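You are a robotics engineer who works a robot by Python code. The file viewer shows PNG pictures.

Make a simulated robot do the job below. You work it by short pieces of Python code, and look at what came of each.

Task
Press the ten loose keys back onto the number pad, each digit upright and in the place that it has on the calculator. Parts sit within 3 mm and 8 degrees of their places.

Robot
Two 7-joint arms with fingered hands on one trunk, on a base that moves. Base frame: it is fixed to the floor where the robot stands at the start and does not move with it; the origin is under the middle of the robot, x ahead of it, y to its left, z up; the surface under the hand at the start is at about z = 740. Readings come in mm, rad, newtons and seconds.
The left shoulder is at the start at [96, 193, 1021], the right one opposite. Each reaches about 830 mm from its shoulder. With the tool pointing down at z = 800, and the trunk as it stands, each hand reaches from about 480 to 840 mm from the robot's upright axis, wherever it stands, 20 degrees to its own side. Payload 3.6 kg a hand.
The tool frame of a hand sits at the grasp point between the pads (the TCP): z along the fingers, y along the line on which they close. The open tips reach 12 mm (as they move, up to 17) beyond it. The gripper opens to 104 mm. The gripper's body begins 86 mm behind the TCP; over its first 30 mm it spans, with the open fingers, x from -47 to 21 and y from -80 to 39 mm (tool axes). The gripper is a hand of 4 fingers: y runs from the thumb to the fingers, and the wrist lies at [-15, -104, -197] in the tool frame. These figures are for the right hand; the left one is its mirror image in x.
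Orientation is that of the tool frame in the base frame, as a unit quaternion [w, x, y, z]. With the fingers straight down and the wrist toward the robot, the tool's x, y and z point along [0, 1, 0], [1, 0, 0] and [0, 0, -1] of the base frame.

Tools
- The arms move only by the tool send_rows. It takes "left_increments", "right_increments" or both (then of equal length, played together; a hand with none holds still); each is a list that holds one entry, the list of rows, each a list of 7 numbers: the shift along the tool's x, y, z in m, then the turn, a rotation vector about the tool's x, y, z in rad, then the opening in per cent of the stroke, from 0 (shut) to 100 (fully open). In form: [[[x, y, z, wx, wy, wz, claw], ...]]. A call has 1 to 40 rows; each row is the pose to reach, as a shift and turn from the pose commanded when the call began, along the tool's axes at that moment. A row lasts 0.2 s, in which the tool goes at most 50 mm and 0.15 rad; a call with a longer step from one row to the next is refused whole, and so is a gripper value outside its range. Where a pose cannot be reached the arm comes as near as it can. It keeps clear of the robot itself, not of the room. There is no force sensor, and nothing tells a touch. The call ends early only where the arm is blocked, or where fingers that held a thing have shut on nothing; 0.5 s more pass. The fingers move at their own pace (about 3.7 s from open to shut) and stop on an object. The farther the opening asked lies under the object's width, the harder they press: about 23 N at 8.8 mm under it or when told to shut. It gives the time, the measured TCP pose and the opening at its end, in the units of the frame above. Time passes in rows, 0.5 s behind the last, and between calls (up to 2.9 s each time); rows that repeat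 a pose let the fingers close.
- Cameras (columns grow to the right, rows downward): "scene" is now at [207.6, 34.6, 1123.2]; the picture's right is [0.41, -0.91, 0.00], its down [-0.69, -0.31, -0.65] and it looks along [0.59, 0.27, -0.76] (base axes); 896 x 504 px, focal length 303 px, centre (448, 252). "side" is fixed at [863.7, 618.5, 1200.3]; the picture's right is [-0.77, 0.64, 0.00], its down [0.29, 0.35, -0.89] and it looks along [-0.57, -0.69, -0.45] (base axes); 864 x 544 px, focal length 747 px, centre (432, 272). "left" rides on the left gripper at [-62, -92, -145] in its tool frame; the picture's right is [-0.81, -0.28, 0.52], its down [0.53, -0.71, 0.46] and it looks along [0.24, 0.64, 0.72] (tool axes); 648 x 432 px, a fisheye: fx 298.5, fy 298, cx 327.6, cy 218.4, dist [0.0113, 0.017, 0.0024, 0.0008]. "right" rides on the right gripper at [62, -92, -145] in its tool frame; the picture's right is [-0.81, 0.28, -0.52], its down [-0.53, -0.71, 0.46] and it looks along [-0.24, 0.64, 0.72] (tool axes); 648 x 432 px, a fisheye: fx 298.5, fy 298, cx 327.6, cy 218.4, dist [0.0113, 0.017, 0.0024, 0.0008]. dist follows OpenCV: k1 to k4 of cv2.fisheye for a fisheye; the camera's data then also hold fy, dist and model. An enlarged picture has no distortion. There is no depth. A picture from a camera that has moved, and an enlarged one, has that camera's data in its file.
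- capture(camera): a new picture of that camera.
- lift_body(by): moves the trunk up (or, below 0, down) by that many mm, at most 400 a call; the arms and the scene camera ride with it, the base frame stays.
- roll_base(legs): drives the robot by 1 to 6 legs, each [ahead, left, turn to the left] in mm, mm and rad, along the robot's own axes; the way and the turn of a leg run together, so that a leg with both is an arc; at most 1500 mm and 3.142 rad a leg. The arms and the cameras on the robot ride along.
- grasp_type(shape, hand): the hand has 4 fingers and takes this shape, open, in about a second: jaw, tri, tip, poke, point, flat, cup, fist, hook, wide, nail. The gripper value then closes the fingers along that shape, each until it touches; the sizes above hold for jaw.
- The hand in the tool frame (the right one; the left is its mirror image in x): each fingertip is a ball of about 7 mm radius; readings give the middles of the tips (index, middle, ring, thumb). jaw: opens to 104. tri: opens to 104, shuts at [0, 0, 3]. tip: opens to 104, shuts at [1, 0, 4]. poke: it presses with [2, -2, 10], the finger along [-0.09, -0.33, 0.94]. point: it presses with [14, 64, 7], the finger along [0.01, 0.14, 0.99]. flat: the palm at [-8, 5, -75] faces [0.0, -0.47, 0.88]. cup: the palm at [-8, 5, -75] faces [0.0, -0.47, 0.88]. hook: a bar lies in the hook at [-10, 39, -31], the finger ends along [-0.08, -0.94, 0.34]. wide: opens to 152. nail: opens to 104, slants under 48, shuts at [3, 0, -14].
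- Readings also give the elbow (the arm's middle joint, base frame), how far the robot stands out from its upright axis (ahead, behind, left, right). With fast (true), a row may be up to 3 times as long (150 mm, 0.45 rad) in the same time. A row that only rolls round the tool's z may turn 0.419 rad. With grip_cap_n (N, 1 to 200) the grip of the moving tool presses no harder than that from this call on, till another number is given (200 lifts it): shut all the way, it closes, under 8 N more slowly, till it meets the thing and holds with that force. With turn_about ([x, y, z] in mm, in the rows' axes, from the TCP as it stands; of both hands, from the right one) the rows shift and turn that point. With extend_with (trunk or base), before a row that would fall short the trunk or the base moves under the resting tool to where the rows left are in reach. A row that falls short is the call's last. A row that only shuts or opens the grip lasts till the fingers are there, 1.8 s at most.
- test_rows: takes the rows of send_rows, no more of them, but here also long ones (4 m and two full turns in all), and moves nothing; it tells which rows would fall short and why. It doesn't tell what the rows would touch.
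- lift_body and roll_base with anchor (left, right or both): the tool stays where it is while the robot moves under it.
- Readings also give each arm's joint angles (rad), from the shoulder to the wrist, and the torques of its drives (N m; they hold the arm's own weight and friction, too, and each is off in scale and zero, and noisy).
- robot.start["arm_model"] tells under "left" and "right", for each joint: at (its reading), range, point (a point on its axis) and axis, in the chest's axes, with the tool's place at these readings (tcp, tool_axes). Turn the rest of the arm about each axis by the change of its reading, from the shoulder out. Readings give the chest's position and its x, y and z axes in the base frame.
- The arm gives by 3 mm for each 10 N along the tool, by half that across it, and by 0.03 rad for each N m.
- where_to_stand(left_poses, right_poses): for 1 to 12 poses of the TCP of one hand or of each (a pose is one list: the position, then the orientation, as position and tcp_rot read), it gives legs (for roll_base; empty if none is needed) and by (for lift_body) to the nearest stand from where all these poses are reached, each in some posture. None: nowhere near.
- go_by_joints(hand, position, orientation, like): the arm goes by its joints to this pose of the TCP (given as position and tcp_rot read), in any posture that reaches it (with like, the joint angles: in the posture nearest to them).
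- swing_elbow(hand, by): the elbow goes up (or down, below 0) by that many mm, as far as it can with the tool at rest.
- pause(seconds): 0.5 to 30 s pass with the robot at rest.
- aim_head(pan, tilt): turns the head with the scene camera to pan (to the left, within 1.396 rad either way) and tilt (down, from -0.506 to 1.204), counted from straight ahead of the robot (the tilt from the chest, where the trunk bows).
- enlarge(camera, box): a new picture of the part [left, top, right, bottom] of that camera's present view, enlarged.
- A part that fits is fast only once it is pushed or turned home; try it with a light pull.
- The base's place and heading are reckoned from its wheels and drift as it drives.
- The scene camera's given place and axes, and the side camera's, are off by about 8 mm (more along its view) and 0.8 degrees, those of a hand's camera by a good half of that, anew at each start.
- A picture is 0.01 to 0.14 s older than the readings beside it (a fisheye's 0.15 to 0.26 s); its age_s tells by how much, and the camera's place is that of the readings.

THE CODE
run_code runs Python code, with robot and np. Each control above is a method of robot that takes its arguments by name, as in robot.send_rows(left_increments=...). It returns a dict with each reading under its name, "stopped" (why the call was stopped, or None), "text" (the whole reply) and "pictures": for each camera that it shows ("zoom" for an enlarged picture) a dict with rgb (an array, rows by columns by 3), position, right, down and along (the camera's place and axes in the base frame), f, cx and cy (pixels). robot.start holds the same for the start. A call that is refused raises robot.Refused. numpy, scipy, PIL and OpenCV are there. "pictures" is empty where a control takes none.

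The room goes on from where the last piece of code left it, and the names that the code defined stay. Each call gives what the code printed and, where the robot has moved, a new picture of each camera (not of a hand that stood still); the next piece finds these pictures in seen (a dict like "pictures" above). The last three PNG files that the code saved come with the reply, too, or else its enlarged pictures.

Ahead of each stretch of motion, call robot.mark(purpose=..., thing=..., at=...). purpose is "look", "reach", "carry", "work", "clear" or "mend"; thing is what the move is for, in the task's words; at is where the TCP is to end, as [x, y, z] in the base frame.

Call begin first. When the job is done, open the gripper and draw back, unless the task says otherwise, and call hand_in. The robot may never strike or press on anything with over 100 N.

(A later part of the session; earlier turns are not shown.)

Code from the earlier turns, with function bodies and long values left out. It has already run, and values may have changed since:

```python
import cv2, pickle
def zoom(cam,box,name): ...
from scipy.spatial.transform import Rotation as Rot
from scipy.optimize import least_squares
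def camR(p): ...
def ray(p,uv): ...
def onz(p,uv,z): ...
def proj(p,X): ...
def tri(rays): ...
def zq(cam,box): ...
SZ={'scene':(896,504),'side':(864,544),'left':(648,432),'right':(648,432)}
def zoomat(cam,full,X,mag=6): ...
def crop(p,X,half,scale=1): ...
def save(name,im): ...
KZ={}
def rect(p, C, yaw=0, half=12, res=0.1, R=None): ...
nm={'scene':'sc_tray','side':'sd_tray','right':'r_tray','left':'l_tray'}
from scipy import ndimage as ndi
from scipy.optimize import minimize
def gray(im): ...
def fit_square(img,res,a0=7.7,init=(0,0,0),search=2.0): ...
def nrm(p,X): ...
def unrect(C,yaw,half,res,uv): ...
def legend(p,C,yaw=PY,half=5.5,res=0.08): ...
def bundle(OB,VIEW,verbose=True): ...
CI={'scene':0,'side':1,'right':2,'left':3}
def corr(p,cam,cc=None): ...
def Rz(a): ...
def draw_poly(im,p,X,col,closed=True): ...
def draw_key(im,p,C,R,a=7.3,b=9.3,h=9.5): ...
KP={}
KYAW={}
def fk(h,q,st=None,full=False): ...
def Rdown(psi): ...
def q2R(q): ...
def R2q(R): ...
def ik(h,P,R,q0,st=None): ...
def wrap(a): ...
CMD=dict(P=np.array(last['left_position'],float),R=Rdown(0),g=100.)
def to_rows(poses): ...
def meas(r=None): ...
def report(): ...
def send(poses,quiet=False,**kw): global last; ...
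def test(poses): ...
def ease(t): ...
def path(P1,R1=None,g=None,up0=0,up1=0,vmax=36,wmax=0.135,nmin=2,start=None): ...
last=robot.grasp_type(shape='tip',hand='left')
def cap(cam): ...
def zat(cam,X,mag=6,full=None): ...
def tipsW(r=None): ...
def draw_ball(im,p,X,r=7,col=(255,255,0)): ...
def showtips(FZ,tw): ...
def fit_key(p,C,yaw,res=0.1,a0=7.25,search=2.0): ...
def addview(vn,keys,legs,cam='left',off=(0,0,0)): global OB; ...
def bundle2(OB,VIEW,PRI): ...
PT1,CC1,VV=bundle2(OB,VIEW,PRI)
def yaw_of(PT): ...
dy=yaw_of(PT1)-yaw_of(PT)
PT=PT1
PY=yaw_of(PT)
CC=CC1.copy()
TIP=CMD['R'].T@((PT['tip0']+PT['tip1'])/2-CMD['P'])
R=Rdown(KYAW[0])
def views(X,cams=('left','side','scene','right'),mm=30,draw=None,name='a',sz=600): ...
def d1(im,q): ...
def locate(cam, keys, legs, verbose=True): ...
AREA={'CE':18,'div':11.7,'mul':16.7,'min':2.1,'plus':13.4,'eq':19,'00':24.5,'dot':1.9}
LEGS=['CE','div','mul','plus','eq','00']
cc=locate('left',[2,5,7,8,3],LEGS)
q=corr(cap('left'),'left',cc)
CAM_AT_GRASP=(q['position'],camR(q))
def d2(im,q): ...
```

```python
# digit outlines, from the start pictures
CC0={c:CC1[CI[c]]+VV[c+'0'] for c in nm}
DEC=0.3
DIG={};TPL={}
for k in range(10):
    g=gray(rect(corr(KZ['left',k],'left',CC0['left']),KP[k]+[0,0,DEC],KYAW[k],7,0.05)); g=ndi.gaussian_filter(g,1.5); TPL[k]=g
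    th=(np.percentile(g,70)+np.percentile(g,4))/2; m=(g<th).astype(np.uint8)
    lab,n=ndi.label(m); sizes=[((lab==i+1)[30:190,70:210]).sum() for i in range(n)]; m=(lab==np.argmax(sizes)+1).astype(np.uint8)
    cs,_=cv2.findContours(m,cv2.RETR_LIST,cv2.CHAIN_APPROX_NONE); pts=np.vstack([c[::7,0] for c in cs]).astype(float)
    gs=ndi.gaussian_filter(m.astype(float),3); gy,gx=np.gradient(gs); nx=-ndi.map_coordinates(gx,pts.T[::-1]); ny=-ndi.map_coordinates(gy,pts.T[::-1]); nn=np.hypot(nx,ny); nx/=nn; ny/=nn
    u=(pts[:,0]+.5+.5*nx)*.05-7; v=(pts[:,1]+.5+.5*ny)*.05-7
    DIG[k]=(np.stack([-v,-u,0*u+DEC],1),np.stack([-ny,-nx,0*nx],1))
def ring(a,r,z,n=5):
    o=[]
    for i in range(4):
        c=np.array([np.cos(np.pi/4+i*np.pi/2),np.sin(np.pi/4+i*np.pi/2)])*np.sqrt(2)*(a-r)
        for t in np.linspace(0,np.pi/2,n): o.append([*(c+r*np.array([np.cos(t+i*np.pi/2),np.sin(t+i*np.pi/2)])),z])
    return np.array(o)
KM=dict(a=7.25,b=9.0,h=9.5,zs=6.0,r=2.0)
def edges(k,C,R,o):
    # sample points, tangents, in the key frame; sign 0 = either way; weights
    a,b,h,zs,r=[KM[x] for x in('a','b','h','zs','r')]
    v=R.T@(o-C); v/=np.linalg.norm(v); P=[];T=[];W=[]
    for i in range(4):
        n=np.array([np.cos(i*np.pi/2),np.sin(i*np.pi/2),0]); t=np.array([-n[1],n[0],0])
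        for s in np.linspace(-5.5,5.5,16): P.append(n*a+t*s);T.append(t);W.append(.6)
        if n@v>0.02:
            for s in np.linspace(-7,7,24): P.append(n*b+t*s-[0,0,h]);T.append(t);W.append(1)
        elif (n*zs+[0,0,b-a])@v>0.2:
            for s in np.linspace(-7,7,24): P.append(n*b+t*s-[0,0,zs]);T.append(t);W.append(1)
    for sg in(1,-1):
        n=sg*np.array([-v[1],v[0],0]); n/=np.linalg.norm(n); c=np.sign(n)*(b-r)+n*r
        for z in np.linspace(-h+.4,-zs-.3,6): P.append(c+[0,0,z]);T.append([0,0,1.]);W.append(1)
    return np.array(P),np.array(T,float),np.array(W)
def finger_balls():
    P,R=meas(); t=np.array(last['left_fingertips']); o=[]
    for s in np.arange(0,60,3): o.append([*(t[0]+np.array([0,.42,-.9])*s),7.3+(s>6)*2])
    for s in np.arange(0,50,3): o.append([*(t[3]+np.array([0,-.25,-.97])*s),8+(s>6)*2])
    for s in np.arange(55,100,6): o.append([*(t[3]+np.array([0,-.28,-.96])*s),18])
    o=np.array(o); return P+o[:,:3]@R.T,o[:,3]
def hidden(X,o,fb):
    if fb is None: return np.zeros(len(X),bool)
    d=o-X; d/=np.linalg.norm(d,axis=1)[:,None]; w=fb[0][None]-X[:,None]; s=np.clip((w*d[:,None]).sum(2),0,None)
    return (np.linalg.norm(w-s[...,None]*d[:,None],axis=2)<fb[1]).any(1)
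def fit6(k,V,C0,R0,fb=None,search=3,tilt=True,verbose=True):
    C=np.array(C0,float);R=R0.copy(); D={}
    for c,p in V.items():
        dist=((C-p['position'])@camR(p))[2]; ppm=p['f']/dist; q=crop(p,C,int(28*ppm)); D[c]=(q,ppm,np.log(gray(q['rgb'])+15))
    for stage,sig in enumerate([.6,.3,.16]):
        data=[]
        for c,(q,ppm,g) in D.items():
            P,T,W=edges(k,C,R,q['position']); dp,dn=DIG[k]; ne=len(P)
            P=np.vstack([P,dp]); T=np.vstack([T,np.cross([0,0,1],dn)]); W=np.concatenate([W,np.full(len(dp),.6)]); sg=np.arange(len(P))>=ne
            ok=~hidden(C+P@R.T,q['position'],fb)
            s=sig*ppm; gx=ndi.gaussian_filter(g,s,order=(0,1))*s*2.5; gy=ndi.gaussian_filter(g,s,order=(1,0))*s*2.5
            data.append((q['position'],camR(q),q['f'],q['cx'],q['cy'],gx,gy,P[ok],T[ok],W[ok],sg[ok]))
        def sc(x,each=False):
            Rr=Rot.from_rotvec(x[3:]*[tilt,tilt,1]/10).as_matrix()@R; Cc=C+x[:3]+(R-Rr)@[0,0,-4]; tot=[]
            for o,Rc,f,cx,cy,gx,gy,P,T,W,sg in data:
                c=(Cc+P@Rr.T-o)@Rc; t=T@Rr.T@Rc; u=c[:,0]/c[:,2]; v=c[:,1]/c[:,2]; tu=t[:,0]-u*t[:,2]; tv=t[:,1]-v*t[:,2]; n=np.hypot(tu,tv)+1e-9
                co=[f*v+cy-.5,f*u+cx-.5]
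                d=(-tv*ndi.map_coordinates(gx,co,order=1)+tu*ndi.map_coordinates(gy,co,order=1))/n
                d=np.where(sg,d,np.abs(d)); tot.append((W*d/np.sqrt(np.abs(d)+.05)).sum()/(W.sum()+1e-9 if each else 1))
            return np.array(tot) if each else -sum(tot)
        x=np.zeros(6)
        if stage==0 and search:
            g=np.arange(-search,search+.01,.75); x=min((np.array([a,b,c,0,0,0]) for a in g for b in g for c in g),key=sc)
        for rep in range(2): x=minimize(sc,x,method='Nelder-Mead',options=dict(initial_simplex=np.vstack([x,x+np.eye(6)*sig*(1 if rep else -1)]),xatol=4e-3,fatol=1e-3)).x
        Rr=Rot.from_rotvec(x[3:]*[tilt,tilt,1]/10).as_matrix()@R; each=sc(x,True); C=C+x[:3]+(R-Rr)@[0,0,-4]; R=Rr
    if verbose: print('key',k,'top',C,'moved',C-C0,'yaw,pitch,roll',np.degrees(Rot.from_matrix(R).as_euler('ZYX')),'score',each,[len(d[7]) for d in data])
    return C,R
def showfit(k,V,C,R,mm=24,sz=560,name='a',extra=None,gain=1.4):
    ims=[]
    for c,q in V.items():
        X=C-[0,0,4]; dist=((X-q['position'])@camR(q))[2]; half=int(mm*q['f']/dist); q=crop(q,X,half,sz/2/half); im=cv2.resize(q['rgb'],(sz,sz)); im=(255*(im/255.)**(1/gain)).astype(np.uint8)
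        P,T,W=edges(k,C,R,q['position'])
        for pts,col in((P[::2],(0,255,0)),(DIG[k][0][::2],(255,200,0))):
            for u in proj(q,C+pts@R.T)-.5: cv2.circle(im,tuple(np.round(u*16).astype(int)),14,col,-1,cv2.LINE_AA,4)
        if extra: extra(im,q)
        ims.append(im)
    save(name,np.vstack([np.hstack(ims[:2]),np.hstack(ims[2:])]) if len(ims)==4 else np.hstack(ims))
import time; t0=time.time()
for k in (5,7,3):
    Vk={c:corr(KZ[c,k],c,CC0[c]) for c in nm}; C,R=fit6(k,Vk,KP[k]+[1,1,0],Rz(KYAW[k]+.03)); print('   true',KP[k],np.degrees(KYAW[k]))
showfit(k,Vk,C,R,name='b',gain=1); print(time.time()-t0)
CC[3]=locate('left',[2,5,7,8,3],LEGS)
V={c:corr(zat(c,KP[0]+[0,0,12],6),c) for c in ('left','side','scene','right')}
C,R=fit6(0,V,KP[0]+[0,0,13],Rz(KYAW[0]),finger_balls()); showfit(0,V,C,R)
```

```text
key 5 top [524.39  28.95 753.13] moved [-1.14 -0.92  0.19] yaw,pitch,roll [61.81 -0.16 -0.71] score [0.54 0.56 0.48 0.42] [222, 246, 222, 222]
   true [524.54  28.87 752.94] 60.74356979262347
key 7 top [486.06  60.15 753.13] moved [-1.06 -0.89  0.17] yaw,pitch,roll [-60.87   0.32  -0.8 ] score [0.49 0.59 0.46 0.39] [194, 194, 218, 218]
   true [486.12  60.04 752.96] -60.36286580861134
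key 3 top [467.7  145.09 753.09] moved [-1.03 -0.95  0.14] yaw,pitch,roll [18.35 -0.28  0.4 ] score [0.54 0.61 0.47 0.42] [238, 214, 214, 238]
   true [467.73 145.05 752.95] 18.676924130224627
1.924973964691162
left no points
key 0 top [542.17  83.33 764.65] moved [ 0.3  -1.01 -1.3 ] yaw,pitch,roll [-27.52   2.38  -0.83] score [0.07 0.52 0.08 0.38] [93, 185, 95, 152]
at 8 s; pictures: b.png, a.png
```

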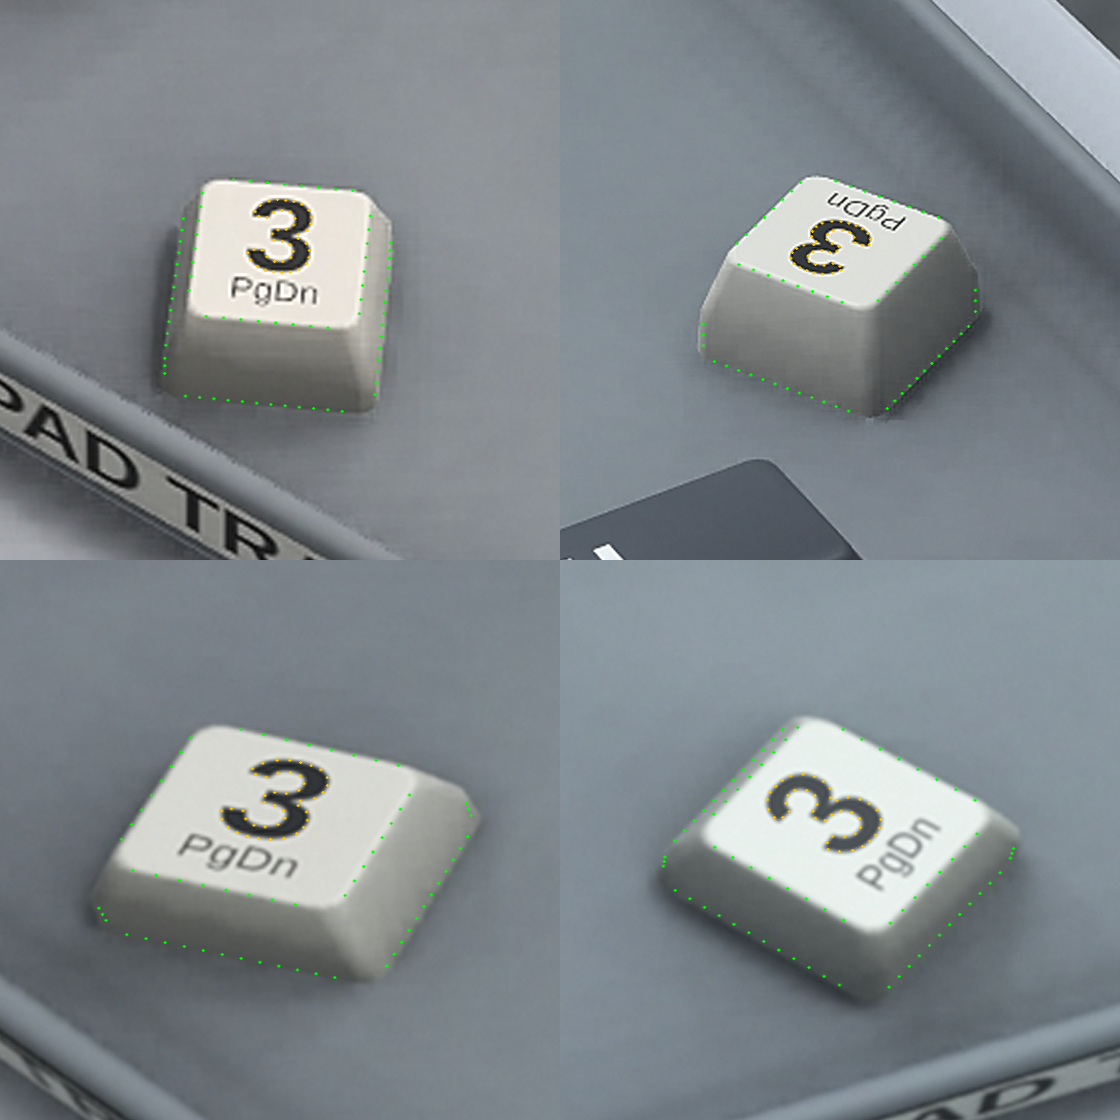

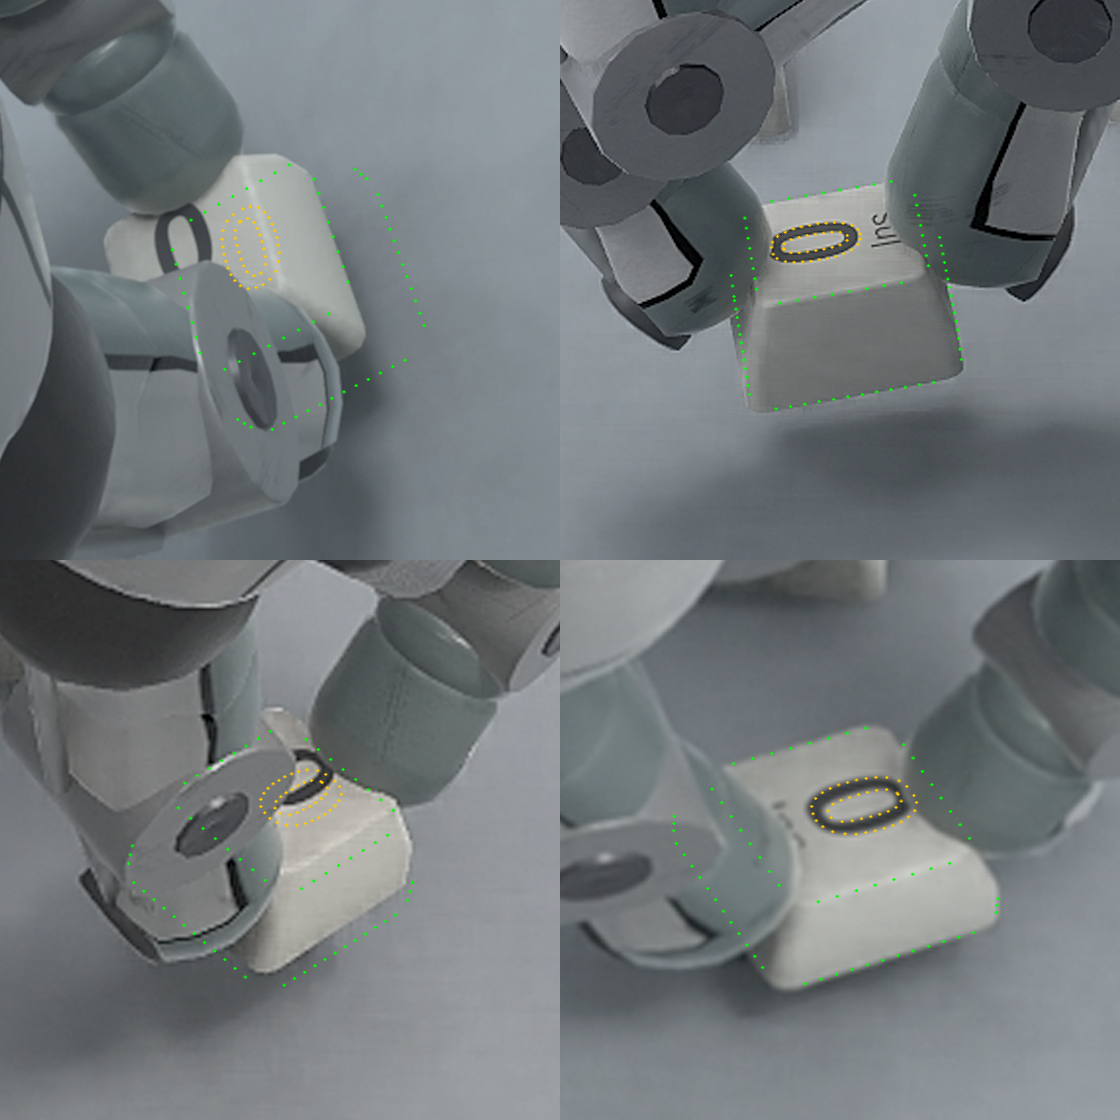

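```python
LM={}
for k in range(10):
    LM[k]=dict(X=KP[k]+[0,0,DEC],yaw=KYAW[k],T=gray(rect(corr(KZ['left',k],'left',CC0['left']),KP[k]+[0,0,DEC],KYAW[k],6,0.1)))
for n in ['CE','div','mul','plus','eq','00','dot']:
    LM[n]=dict(X=PT[n],yaw=PY,T=gray(rect(corr(KZ['left','pad'],'left',CC0['left']),PT[n],PY,5 if n!='dot' else 2.5,0.1)))
LM['min']=dict(X=PT['min'],yaw=PY,T=gray(rect(corr(KZ['right','pad'],'right',CC0['right']),PT['min'],PY,3,0.1)))
GONE={0}
def match(p,L,search=7):
    T=L['T']; half=T.shape[0]*.05+search; g=gray(rect(p,L['X'],L['yaw'],half,0.1))
    m=cv2.matchTemplate(ndi.gaussian_filter(g,1.5),ndi.gaussian_filter(T,1.5),cv2.TM_CCOEFF_NORMED); i,j=np.unravel_index(np.argmax(m),m.shape)
    if not(0<i<m.shape[0]-1 and 0<j<m.shape[1]-1): return None,0
    di=.5*(m[i-1,j]-m[i+1,j])/(m[i-1,j]-2*m[i,j]+m[i+1,j]); dj=.5*(m[i,j-1]-m[i,j+1])/(m[i,j-1]-2*m[i,j]+m[i,j+1])
    return unrect(L['X'],L['yaw'],half,.1,(j+dj+T.shape[1]/2,i+di+T.shape[0]/2)),m[i,j]
def inside(p,X,m):
    c=(X-p['position'])@camR(p)
    if c[2]<0.3*np.linalg.norm(c): return False
    u,v=proj(p,X)[0]; H,W=p['rgb'].shape[:2]; mg=m*p['f']/np.linalg.norm(c); return mg<u<W-mg and mg<v<H-mg
def locate(cam,near=None,nmax=12,verbose=True):
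    full=cap(cam); fc=corr(full,cam); pics=[];Xs=[];Bs=[];ns=[]
    names=[n for n in LM if n not in GONE and inside(fc,LM[n]['X'],8)]
    if near is not None: names.sort(key=lambda n:np.linalg.norm(LM[n]['X']-near))
    for n in names:
        L=LM[n]; p=next((p for p in pics if inside(p,L['X'],13)),None)
        if p is None:
            try: p=corr(zat(cam,L['X'],5.5,full),cam); pics.append(p)
            except robot.Refused: continue
        C,s=match(p,L)
        if s>(0.88 if n not in('dot','min') else 0.93): Xs.append(L['X']);Bs.append(nrm(p,C));ns.append(n)
    cc0=CC[CI[cam]].copy()
    if not Xs: print(cam,'no points'); return cc0
    wt=np.array([0.06+(0 if near is None else 0.001*np.linalg.norm(X-near)) for X in Xs])
    def f(cc):
        q=corr(full,cam,cc); return np.concatenate([np.ravel([(nrm(q,X)-b)*np.linalg.norm(X-q['position'])/w for X,b,w in zip(Xs,Bs,wt)]),(cc-cc0)/[1,1,1,.004,.004,.004]])
    s=least_squares(f,cc0,x_scale=[1,1,1,.003,.003,.003],loss='soft_l1')
    e=np.linalg.norm(s.fun[:-6].reshape(-1,3),axis=1)*wt
    if verbose: print(' ',cam,ns,'err mm med/max',round(np.median(e),2),round(e.max(),2),(s.x-cc0)[:3],np.degrees(s.x-cc0)[3:])
    return s.x
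def look(X,cams=('left','side','scene','right'),verbose=True):
    for c in cams: CC[CI[c]]=locate(c,X,verbose=verbose)
    return {c:corr(zat(c,X,6),c) for c in cams}
t0=time.time()
V=look(KP[0]+[0,0,12])
C,R=fit6(0,V,KP[0]+[0,0,13],Rz(KYAW[0]),finger_balls()); showfit(0,V,C,R)
q=V['left']; print('key in camera',camR(q).T@(C-q['position']),'cam in cmd tool',CMD['R'].T@(q['position']-CMD['P']),time.time()-t0)
```

```text
left [8, 5, 7, 2] err mm med/max 0.06 0.09 [5.06 1.7  4.8 ] [-0.11  0.2   0.11]
  side [9, 8, 1, 3, 'plus', 2, 'eq', 'mul', 'dot', 4, 'div', '00', 6, 'CE'] err mm med/max 0.08 0.15 [ 0.62 -0.88 -0.53] [-0.07 -0.05 -0.02]
  scene [8, 5, 7, 3, 'plus', 2, 'eq', 'dot', '00', 6] err mm med/max 0.05 0.11 [ 0.51  0.23 -0.6 ] [ 0.01 -0.06  0.03]
  right [8, 5, 7, 1, 2, 6] err mm med/max 0.07 0.14 [ 0.46  0.2  -0.37] [ 0.06 -0.   -0.04]
key 0 top [542.43  83.45 764.62] moved [ 0.55 -0.9  -1.33] yaw,pitch,roll [-26.83   2.18  -0.01] score [0.25 0.53 0.06 0.35] [95, 188, 95, 154]
key in camera [  3.82  31.71 177.67] cam in cmd tool [ -58.2   -89.7  -139.79] 40.49829983711243
at 8 s; pictures: a.png
```

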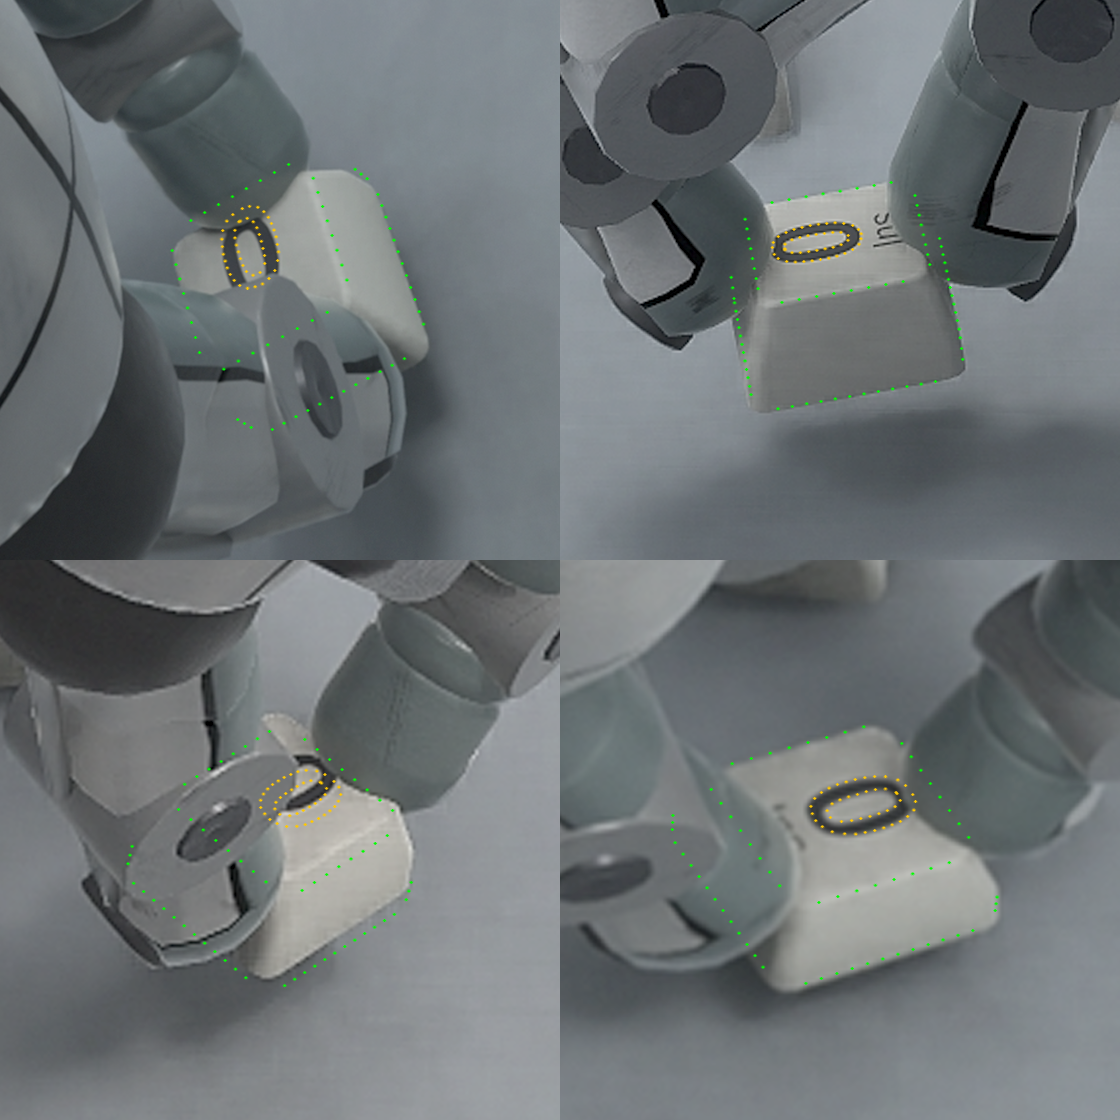

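```python
for c in ('left','left','scene','side','right'):
    r=robot.capture(camera=c); p=r['pictures'][c]; print(c,r.get('t'),p['age_s'],p['position'],r.get('left_position'))
print(r['text']); print(last['text'][:300]); print(last['pictures'].keys())
q=V['left']; print(q['position'],CAM_AT_GRASP[0],np.degrees(Rot.from_matrix(camR(q)@CAM_AT_GRASP[1].T).as_rotvec()))
C,R=fit6(0,{c:V[c] for c in('side','scene')},KP[0]+[0,0,13],Rz(KYAW[0]),finger_balls()); showfit(0,V,C,R)
```

```text
left None 0.218 [433.7  66.9 915.9] None
left None 0.218 [433.7  66.9 915.9] None
scene None 0.039 [ 207.6   34.6 1123. ] None
side None 0.019 [ 863.7  618.5 1200.3] None
right None 0.22 [ 345.4  -54.  1160.2] None
taken
t: 7.9
left_position: [544.0, 84.1, 770.1]
left_tcp_rot: [-0.002, 0.844, 0.537, 0.0]
left_finger_gap: 9.3
left_shape: tip
left_fingertips: [[-1.0, 13.5, 3.8], [8.8, -2.6, -57.9], [25.0, -4.9, -65.3], [-0.2, -11.0, 3.8]]
left_joint angles: [1.562, 0.698, -0.944, 2.035, 0.798, -1.403, 0.637]
left_join
dict_keys([])
[437.33  68.87 910.67] [437.84  68.78 902.96] [0.02 0.04 0.13]
key 0 top [542.99  84.2  765.31] moved [ 1.12 -0.14 -0.64] yaw,pitch,roll [-25.45   1.28  -0.81] score [0.58 0.38] [184, 83]
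at 8 s; pictures: a.png
```

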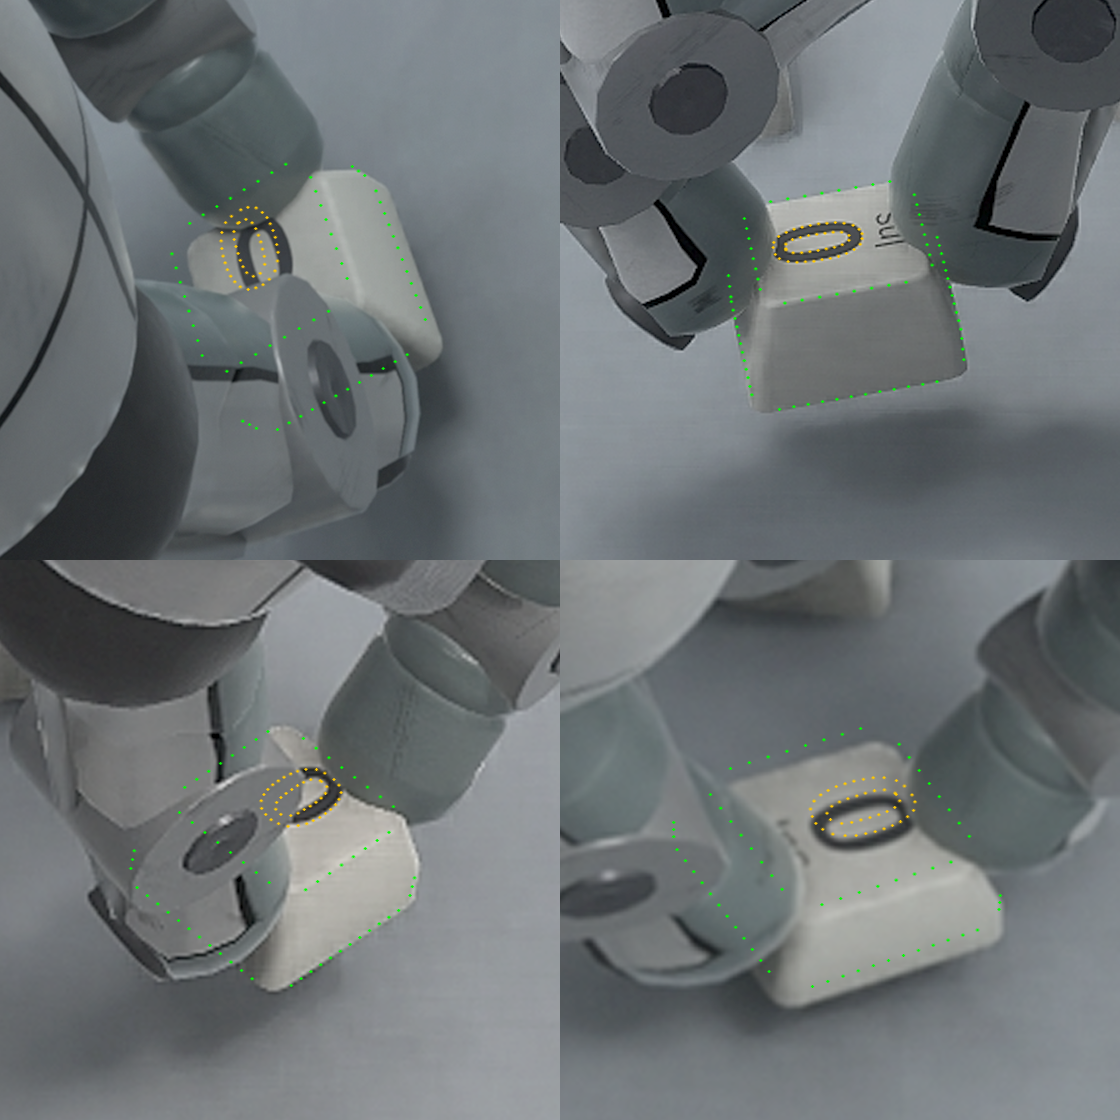

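```python
ST={k:PT['s%d'%k].copy() for k in range(10)}; ZT=PT['mul'][2]-DEC; print('seated top',ZT,'stem top',ST[0][2])
KT=CMD['R'].T@(np.array([543.0,84.2,766.8])-CMD['P']); print(KT)
R=Rdown(PY); P=np.array([ST[0][0],ST[0][1],ZT+11])-R@KT
ps=path(P,R,up0=60,up1=40); print(np.array([p[0] for p in ps]))
send(ps)
def settle(s=0.5):
    global last
    last=robot.pause(seconds=s); report()
settle()
CC[3]=CC1[3].copy()
X=CMD['P']+CMD['R']@KT
V=look(X)
C,R=fit6(0,V,X,Rz(PY),finger_balls()); showfit(0,V,C,R)
q=V['left']; print('key in camera',camR(q).T@(C-q['position']),'cam in cmd tool',CMD['R'].T@(q['position']-CMD['P']),'foot - stem',C+R@[0,0,-9.5]-ST[0])
```

```text
seated top 772.7201365598927 stem top 766.5027349831502
[ 0.2  -0.3   4.08]
[[542.94  86.42 782.98]
 [541.86  97.35 796.63]
 [539.7  119.24 808.28]
 [536.63 150.25 815.39]
 [533.22 184.79 816.85]
 [530.15 215.79 812.95]
 [527.99 237.68 805.21]
 [526.91 248.62 795.93]
 [526.66 251.14 787.8 ]]
t 10.1 stop None P [526.  250.  787.6] P-cmd [-0.66 -1.14 -0.2 ] rot err deg [-0.07  0.09 -0.17] gap 9.2
 tips [[-1.0, 13.5, 3.8], [7.8, -2.8, -57.4], [25.0, -3.9, -66.4], [-0.2, -11.0, 3.8]] 
 q [1.4, 1.15, -0.731, 2.124, 0.96, -1.269, 0.665] tau [11.21, 6.6, 6.38, 0.77, -0.42, 0.39, 0.14] chest [80.2, -0.2, 1032.7]
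t 10.6 stop None P [526.1 250.1 787.7] P-cmd [-0.56 -1.04 -0.1 ] rot err deg [ 0.    0.   -0.17] gap 9.2
 tips [[0.6, 12.0, 4.1], [7.8, -2.8, -57.4], [25.0, -3.9, -66.4], [-0.9, -11.0, 2.9]] 
 q [1.4, 1.15, -0.731, 2.124, 0.96, -1.269, 0.663] tau [11.42, 6.19, 6.33, 0.84, -0.39, 0.45, 0.18] chest [80.2, -0.2, 1032.7]
  left ['00', 'dot', 'eq', 6, 'plus', 'CE', 'div', 'mul', 'min', 3, 8, 4, 9, 7, 1, 5, 2] err mm med/max 0.03 0.07 [0.67 1.31 2.56] [-0.17  0.17  0.12]
  side ['eq', 'plus', 'CE', 'div', 'mul', 8, 4, 9, 7, 1, 5, 2] err mm med/max 0.04 0.16 [ 0.07 -0.19 -0.19] [-0.01 -0.01 -0.02]
  scene ['00', 'dot', 'eq', 6, 'plus', 'CE', 'div', 'mul', 'min', 3, 8, 4, 9, 7, 1, 5, 2] err mm med/max 0.04 0.12 [ 0.11 -0.23 -0.03] [-0.03 -0.02  0.01]
  right ['00', 'dot', 'eq', 6, 'plus', 'CE', 'div', 'mul', 'min', 3, 8, 4, 9, 7, 1, 5, 2] err mm med/max 0.06 0.18 [-0.02 -0.42 -0.05] [-0.05 -0.    0.02]
key 0 top [526.51 251.97 782.9 ] moved [ 0.11  0.59 -0.82] yaw,pitch,roll [-10.31   0.42  -1.05] score [0.63 0.64 0.77 0.  ] [39, 147, 69, 133]
key in camera [  4.34  33.2  180.11] cam in cmd tool [ -57.28  -89.64 -144.11] foot - stem [0.01 0.43 6.9 ]
at 11 s; pictures: scene, left, side, a.png
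```

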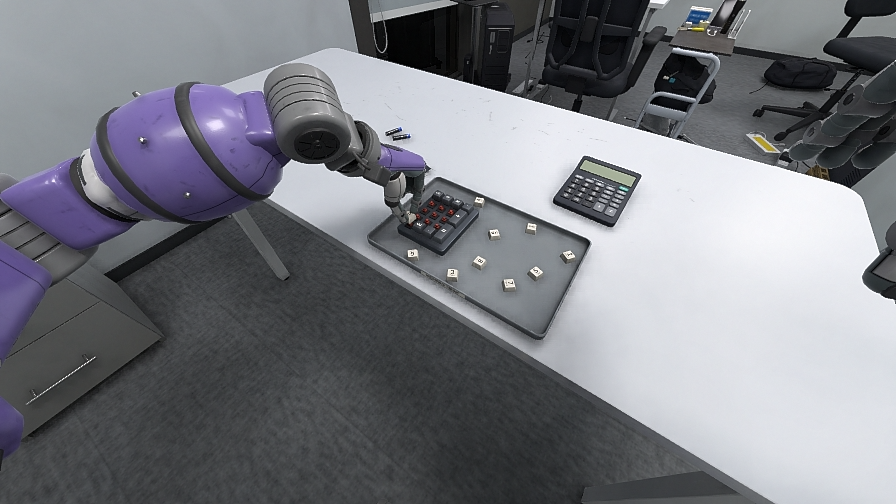

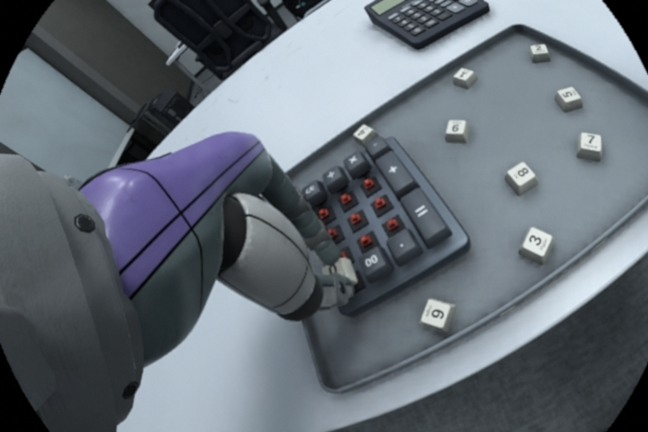

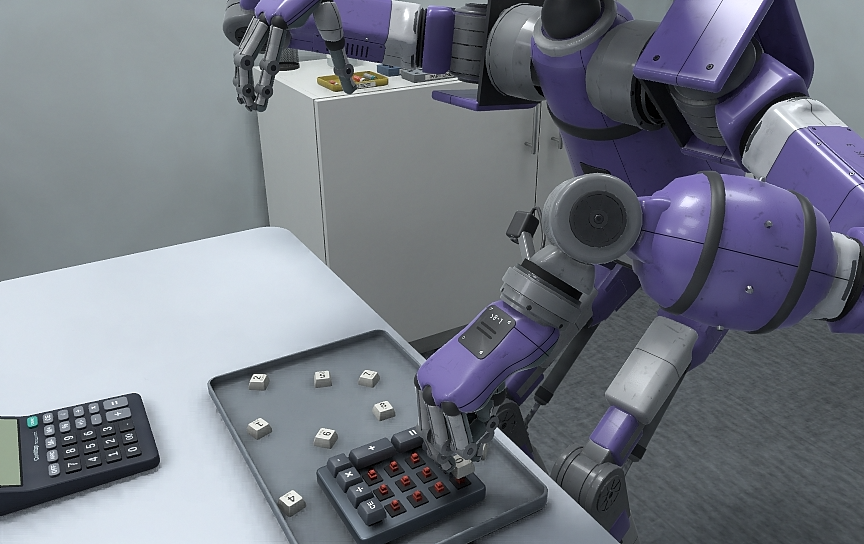

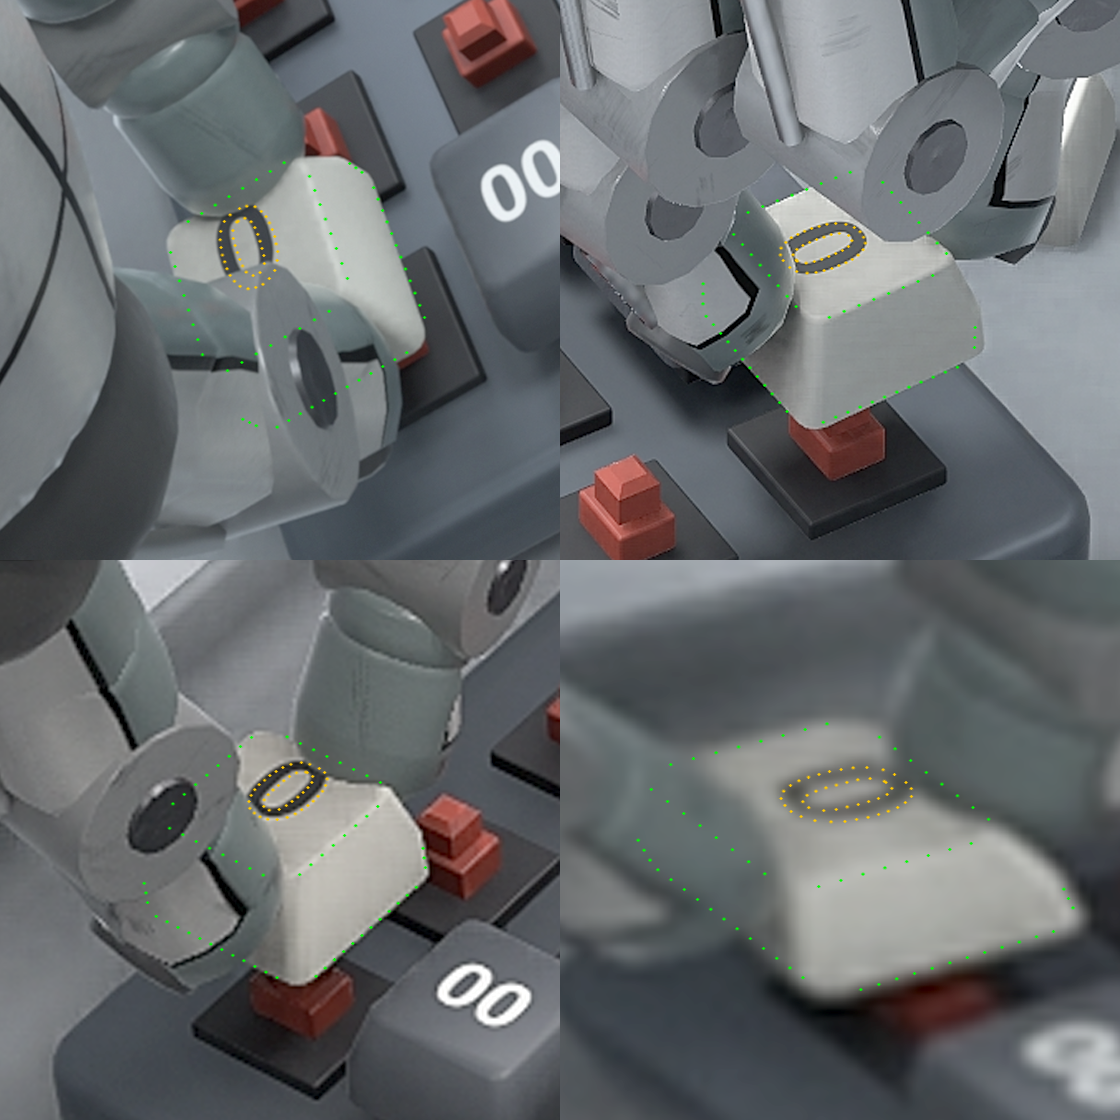

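```python
def soft(P1,g=None,R1=None,fr=(.35,.7,.92,1,1)):
    g=CMD['g'] if g is None else g; R1=CMD['R'] if R1 is None else R1; w=Rot.from_matrix(CMD['R'].T@R1).as_rotvec()
    return [(CMD['P']+(np.array(P1)-CMD['P'])*f,CMD['R']@Rot.from_rotvec(w*f).as_matrix(),g) for f in fr]
def measure(k,X,R0=None,cams=('left','side','scene'),search=2.25,held=True,name='a'):
    global V
    V=look(X,cams,verbose=False)
    C,R=fit6(k,V,X,Rz(PY) if R0 is None else R0,finger_balls(),search=search); showfit(k,V,C,R,name=name)
    print(' foot - stem',C+R@[0,0,-9.5]-ST[k],'top over seated',round(C[2]-ZT,2),'yaw err',round(np.degrees(Rot.from_matrix(R).as_euler('ZYX')[0]-PY),1))
    if 'left' in V:
        q=V['left']; print(' key in camera',camR(q).T@(C-q['position']),'cam in cmd tool',CMD['R'].T@(q['position']-CMD['P']))
    return C,R
send(soft(CMD['P']+[0,-0.4,-8.8]))
C,R=measure(0,C+[0,-.4,-8.5])
```

```text
t 11.7 stop None P [526.2 251.3 779. ] P-cmd [-0.46  0.56  0.  ] rot err deg [ 0.    0.   -0.17] gap 9.2
 tips [[0.6, 12.0, 4.1], [7.8, -2.8, -57.4], [25.0, -3.9, -66.4], [-0.9, -11.0, 2.9]] 
 q [1.381, 1.148, -0.738, 2.119, 0.939, -1.248, 0.667] tau [10.47, 6.92, 6.27, 0.91, -0.45, 0.43, 0.22] chest [80.1, -0.2, 1032.8]
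key 0 top [526.38 251.72 773.92] moved [-0.13  0.15 -0.48] yaw,pitch,roll [-7.47 -0.63 -1.79] score [0.48 0.67 0.58] [54, 137, 88]
 foot - stem [ 0.05  0.03 -2.07] top over seated 1.2 yaw err 2.2
 key in camera [  4.74  33.37 180.11] cam in cmd tool [ -56.75  -89.54 -144.29]
at 12 s; pictures: scene, left, side, a.png
```

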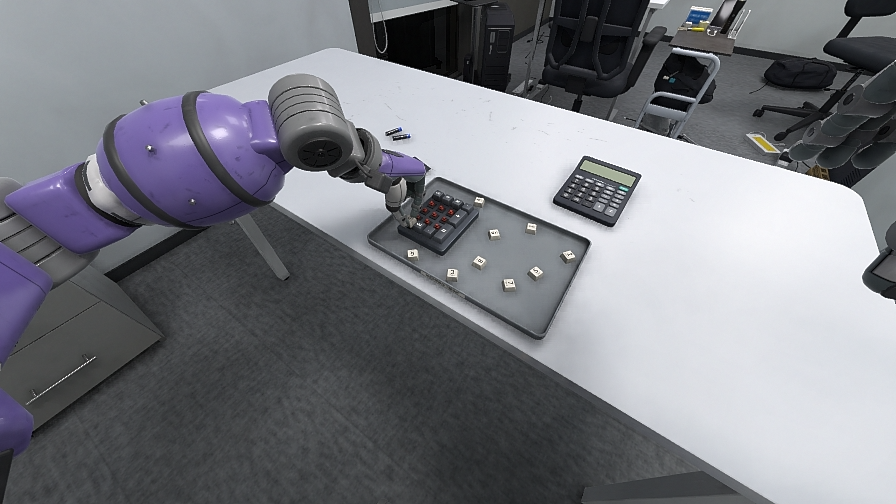

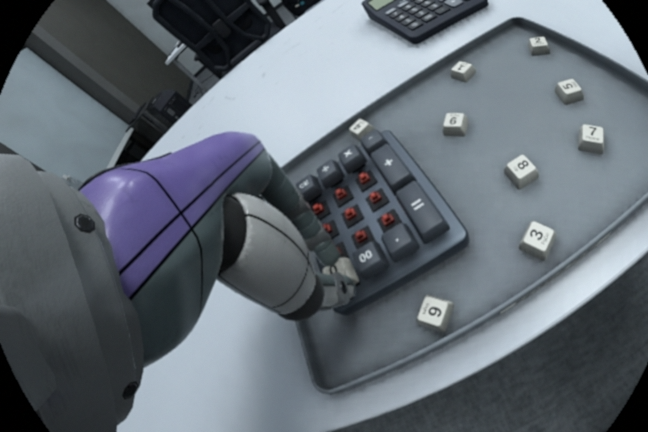

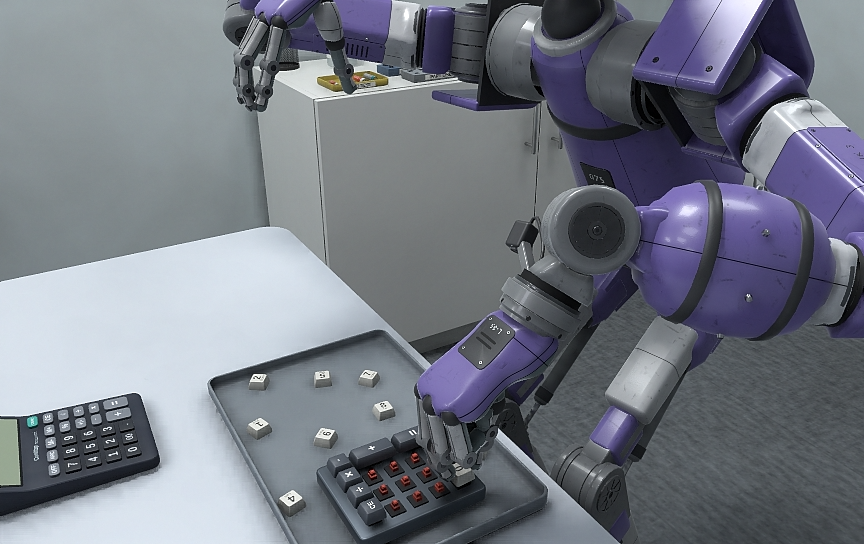

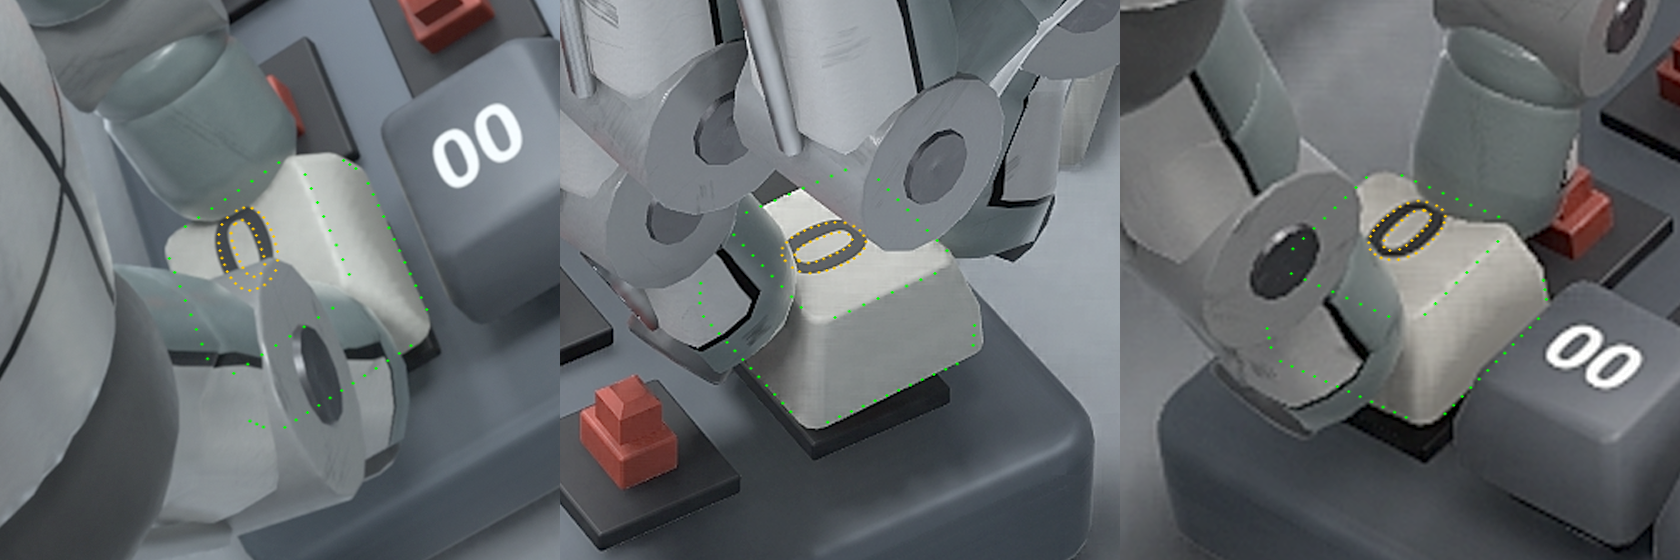

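```python
KM['r']=1.2
send([(CMD['P'],CMD['R'],24)])
C,R=measure(0,C-[0,0,.5])
```

```text
t 13.2 stop None P [526.2 251.4 779.2] P-cmd [-0.46  0.66  0.2 ] rot err deg [ 0.    0.   -0.17] gap 23.7
 tips [[-0.7, 19.6, 3.8], [7.5, -5.3, -48.9], [25.7, -7.0, -56.5], [-0.5, -20.6, 3.2]] 
 q [1.381, 1.148, -0.738, 2.119, 0.939, -1.248, 0.667] tau [11.06, 6.68, 6.32, 0.91, -0.39, 0.43, 0.18] chest [80.2, -0.2, 1032.8]
key 0 top [526.26 251.67 773.77] moved [-0.12 -0.06  0.35] yaw,pitch,roll [-9.36 -0.87 -0.62] score [0.71 0.39 0.71] [168, 206, 187]
 foot - stem [-0.01  0.15 -2.23] top over seated 1.05 yaw err 0.3
 key in camera [  4.82  33.29 180.  ] cam in cmd tool [ -56.75  -89.66 -144.02]
at 13 s; pictures: scene, left, side, a.png
```

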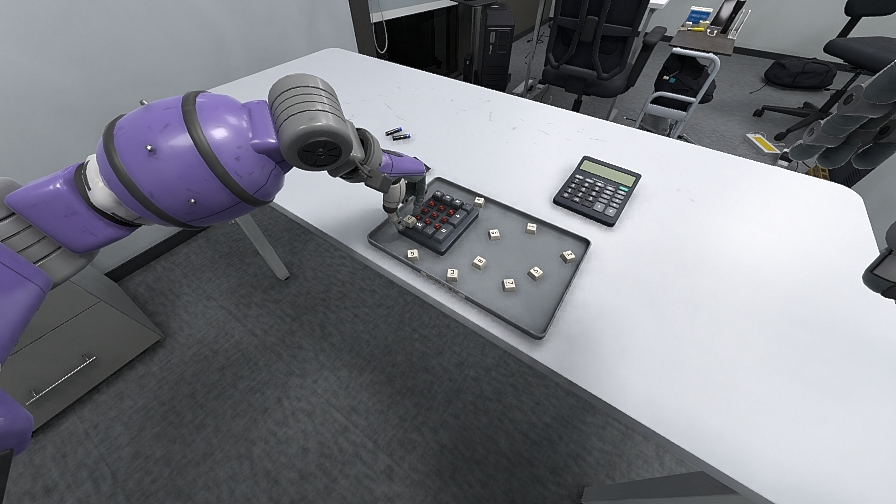

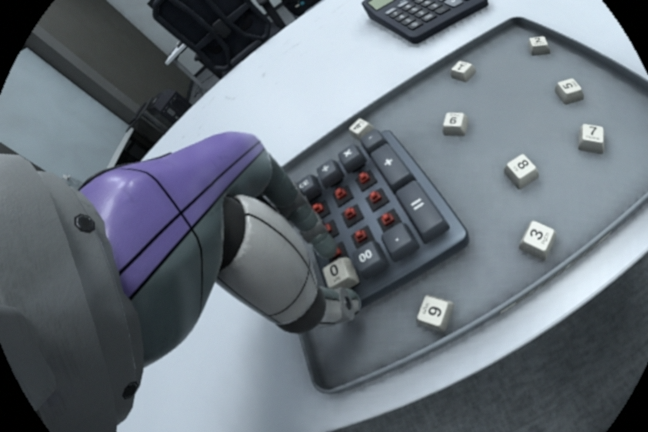

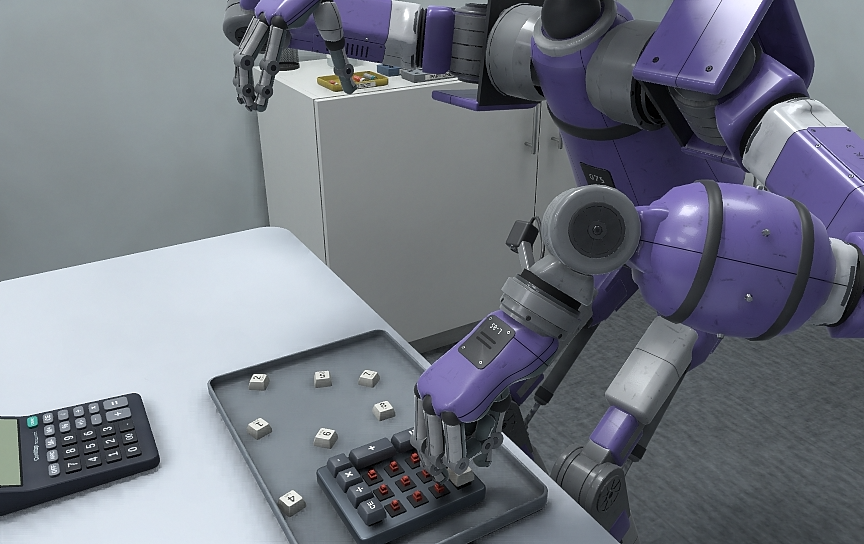

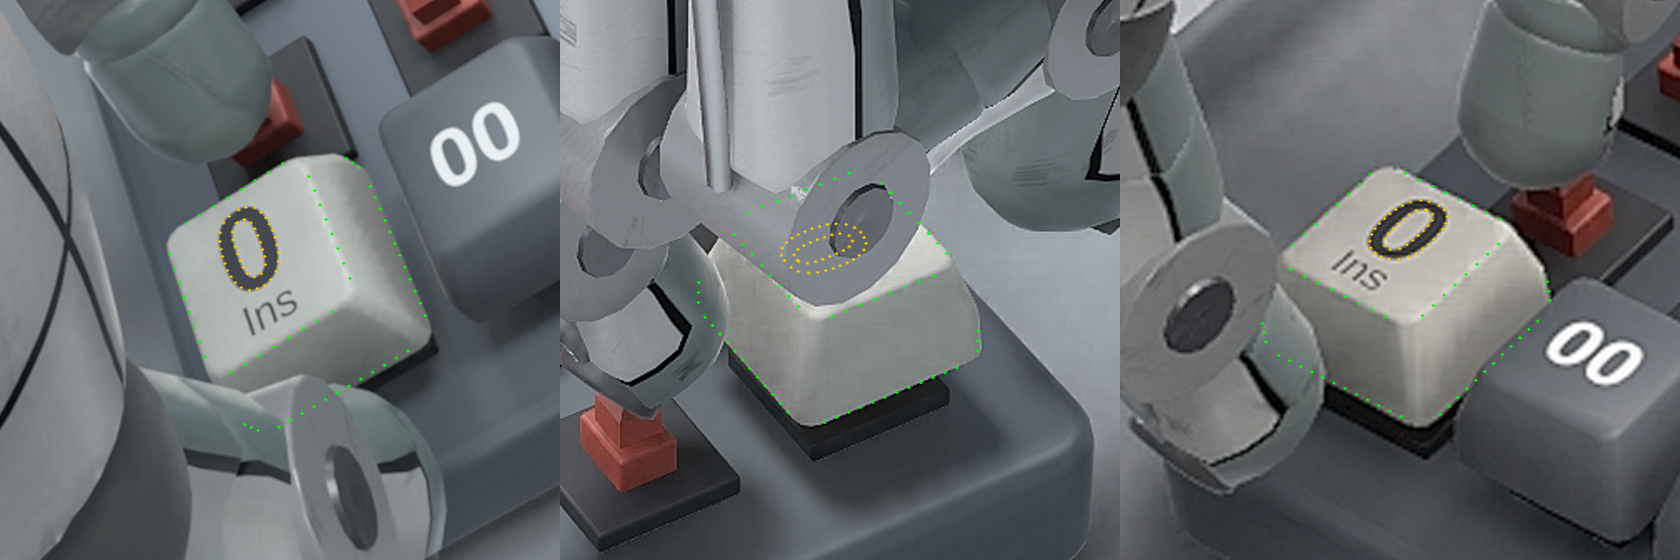

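```python
IX=np.array([0.6,19.2,4.3])
def Rx(a): return Rot.from_euler('x',a).as_matrix()
def press_rows(k,depth,ix=None,tilt=15):
    ix=IX if ix is None else ix
    R0=CMD['R']; I0=CMD['P']+R0@ix; T=np.array([ST[k][0],ST[k][1],0]); g=CMD['g']; zc=ZT+1+6.3; zh=max(zc+4.5,I0[2]+2); out=[]
    for f,z,a in [(0.03,I0[2]+(zh-I0[2])*.6,.15),(.35,zh,.5),(.8,zh,.85),(1,zc+2.5,1),(1,zc-1,1),(1,zc-depth*.6,1),(1,zc-depth,1),(1,zc-depth,1)]:
        I=I0+(T-I0)*f; I[2]=z; R=R0@Rx(np.radians(tilt)*a); out.append((I-R@ix,R,g))
    return out
def jac(q):
    p0,_=fk('left',q); return np.array([(fk('left',np.array(q)+1e-4*np.eye(7)[i])[0]-p0)/1e-4/1000 for i in range(7)]).T
tau0=np.array(last['left_joint torques'])
ps=press_rows(0,8); test(ps)
robot.mark(purpose='work',thing='key 0',at=[float(v) for v in ps[-1][0]])
send(ps)
print('force',np.linalg.lstsq(jac(last['left_joint angles']).T,np.array(last['left_joint torques'])-tau0,rcond=None)[0])
C,R=measure(0,np.array([*ST[0][:2],ZT-1.5]),search=3)
```

```text
every row is in reach
left fingertips at the last pose, as now bent (base frame): [[527.0, 250.0, 772.0], [518.0, 260.0, 830.0], [521.0, 276.0, 837.0], [488.0, 256.0, 784.0]]
t 15.1 stop None P [511.2 252.4 787.1] P-cmd [ 2.09 -1.32  5.96] rot err deg [-0.   -0.49 -0.01] gap 24.1
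 tips [[-0.3, 16.2, 2.6], [7.8, -4.4, -47.4], [24.5, -7.2, -55.5], [-0.2, -20.0, 3.2]] 
 q [1.529, 1.04, -0.77, 1.991, 1.114, -1.541, 0.583] tau [6.55, 5.17, 2.33, 0.91, 0.61, -0.49, 0.12] chest [79.8, -0.4, 1032.8]
force [-3.06 -2.38 -9.59]
key 0 top [525.55 251.1  770.34] moved [-0.85 -0.29 -0.88] yaw,pitch,roll [-10.39  -1.95   1.93] score [0.42 0.55 0.39] [99, 187, 130]
 foot - stem [-0.47 -0.03 -5.65] top over seated -2.38 yaw err -0.7
 key in camera [  3.48  22.24 196.49] cam in cmd tool [ -57.32  -90.44 -148.34]
at 15 s; pictures: scene, left, side, a.png
```

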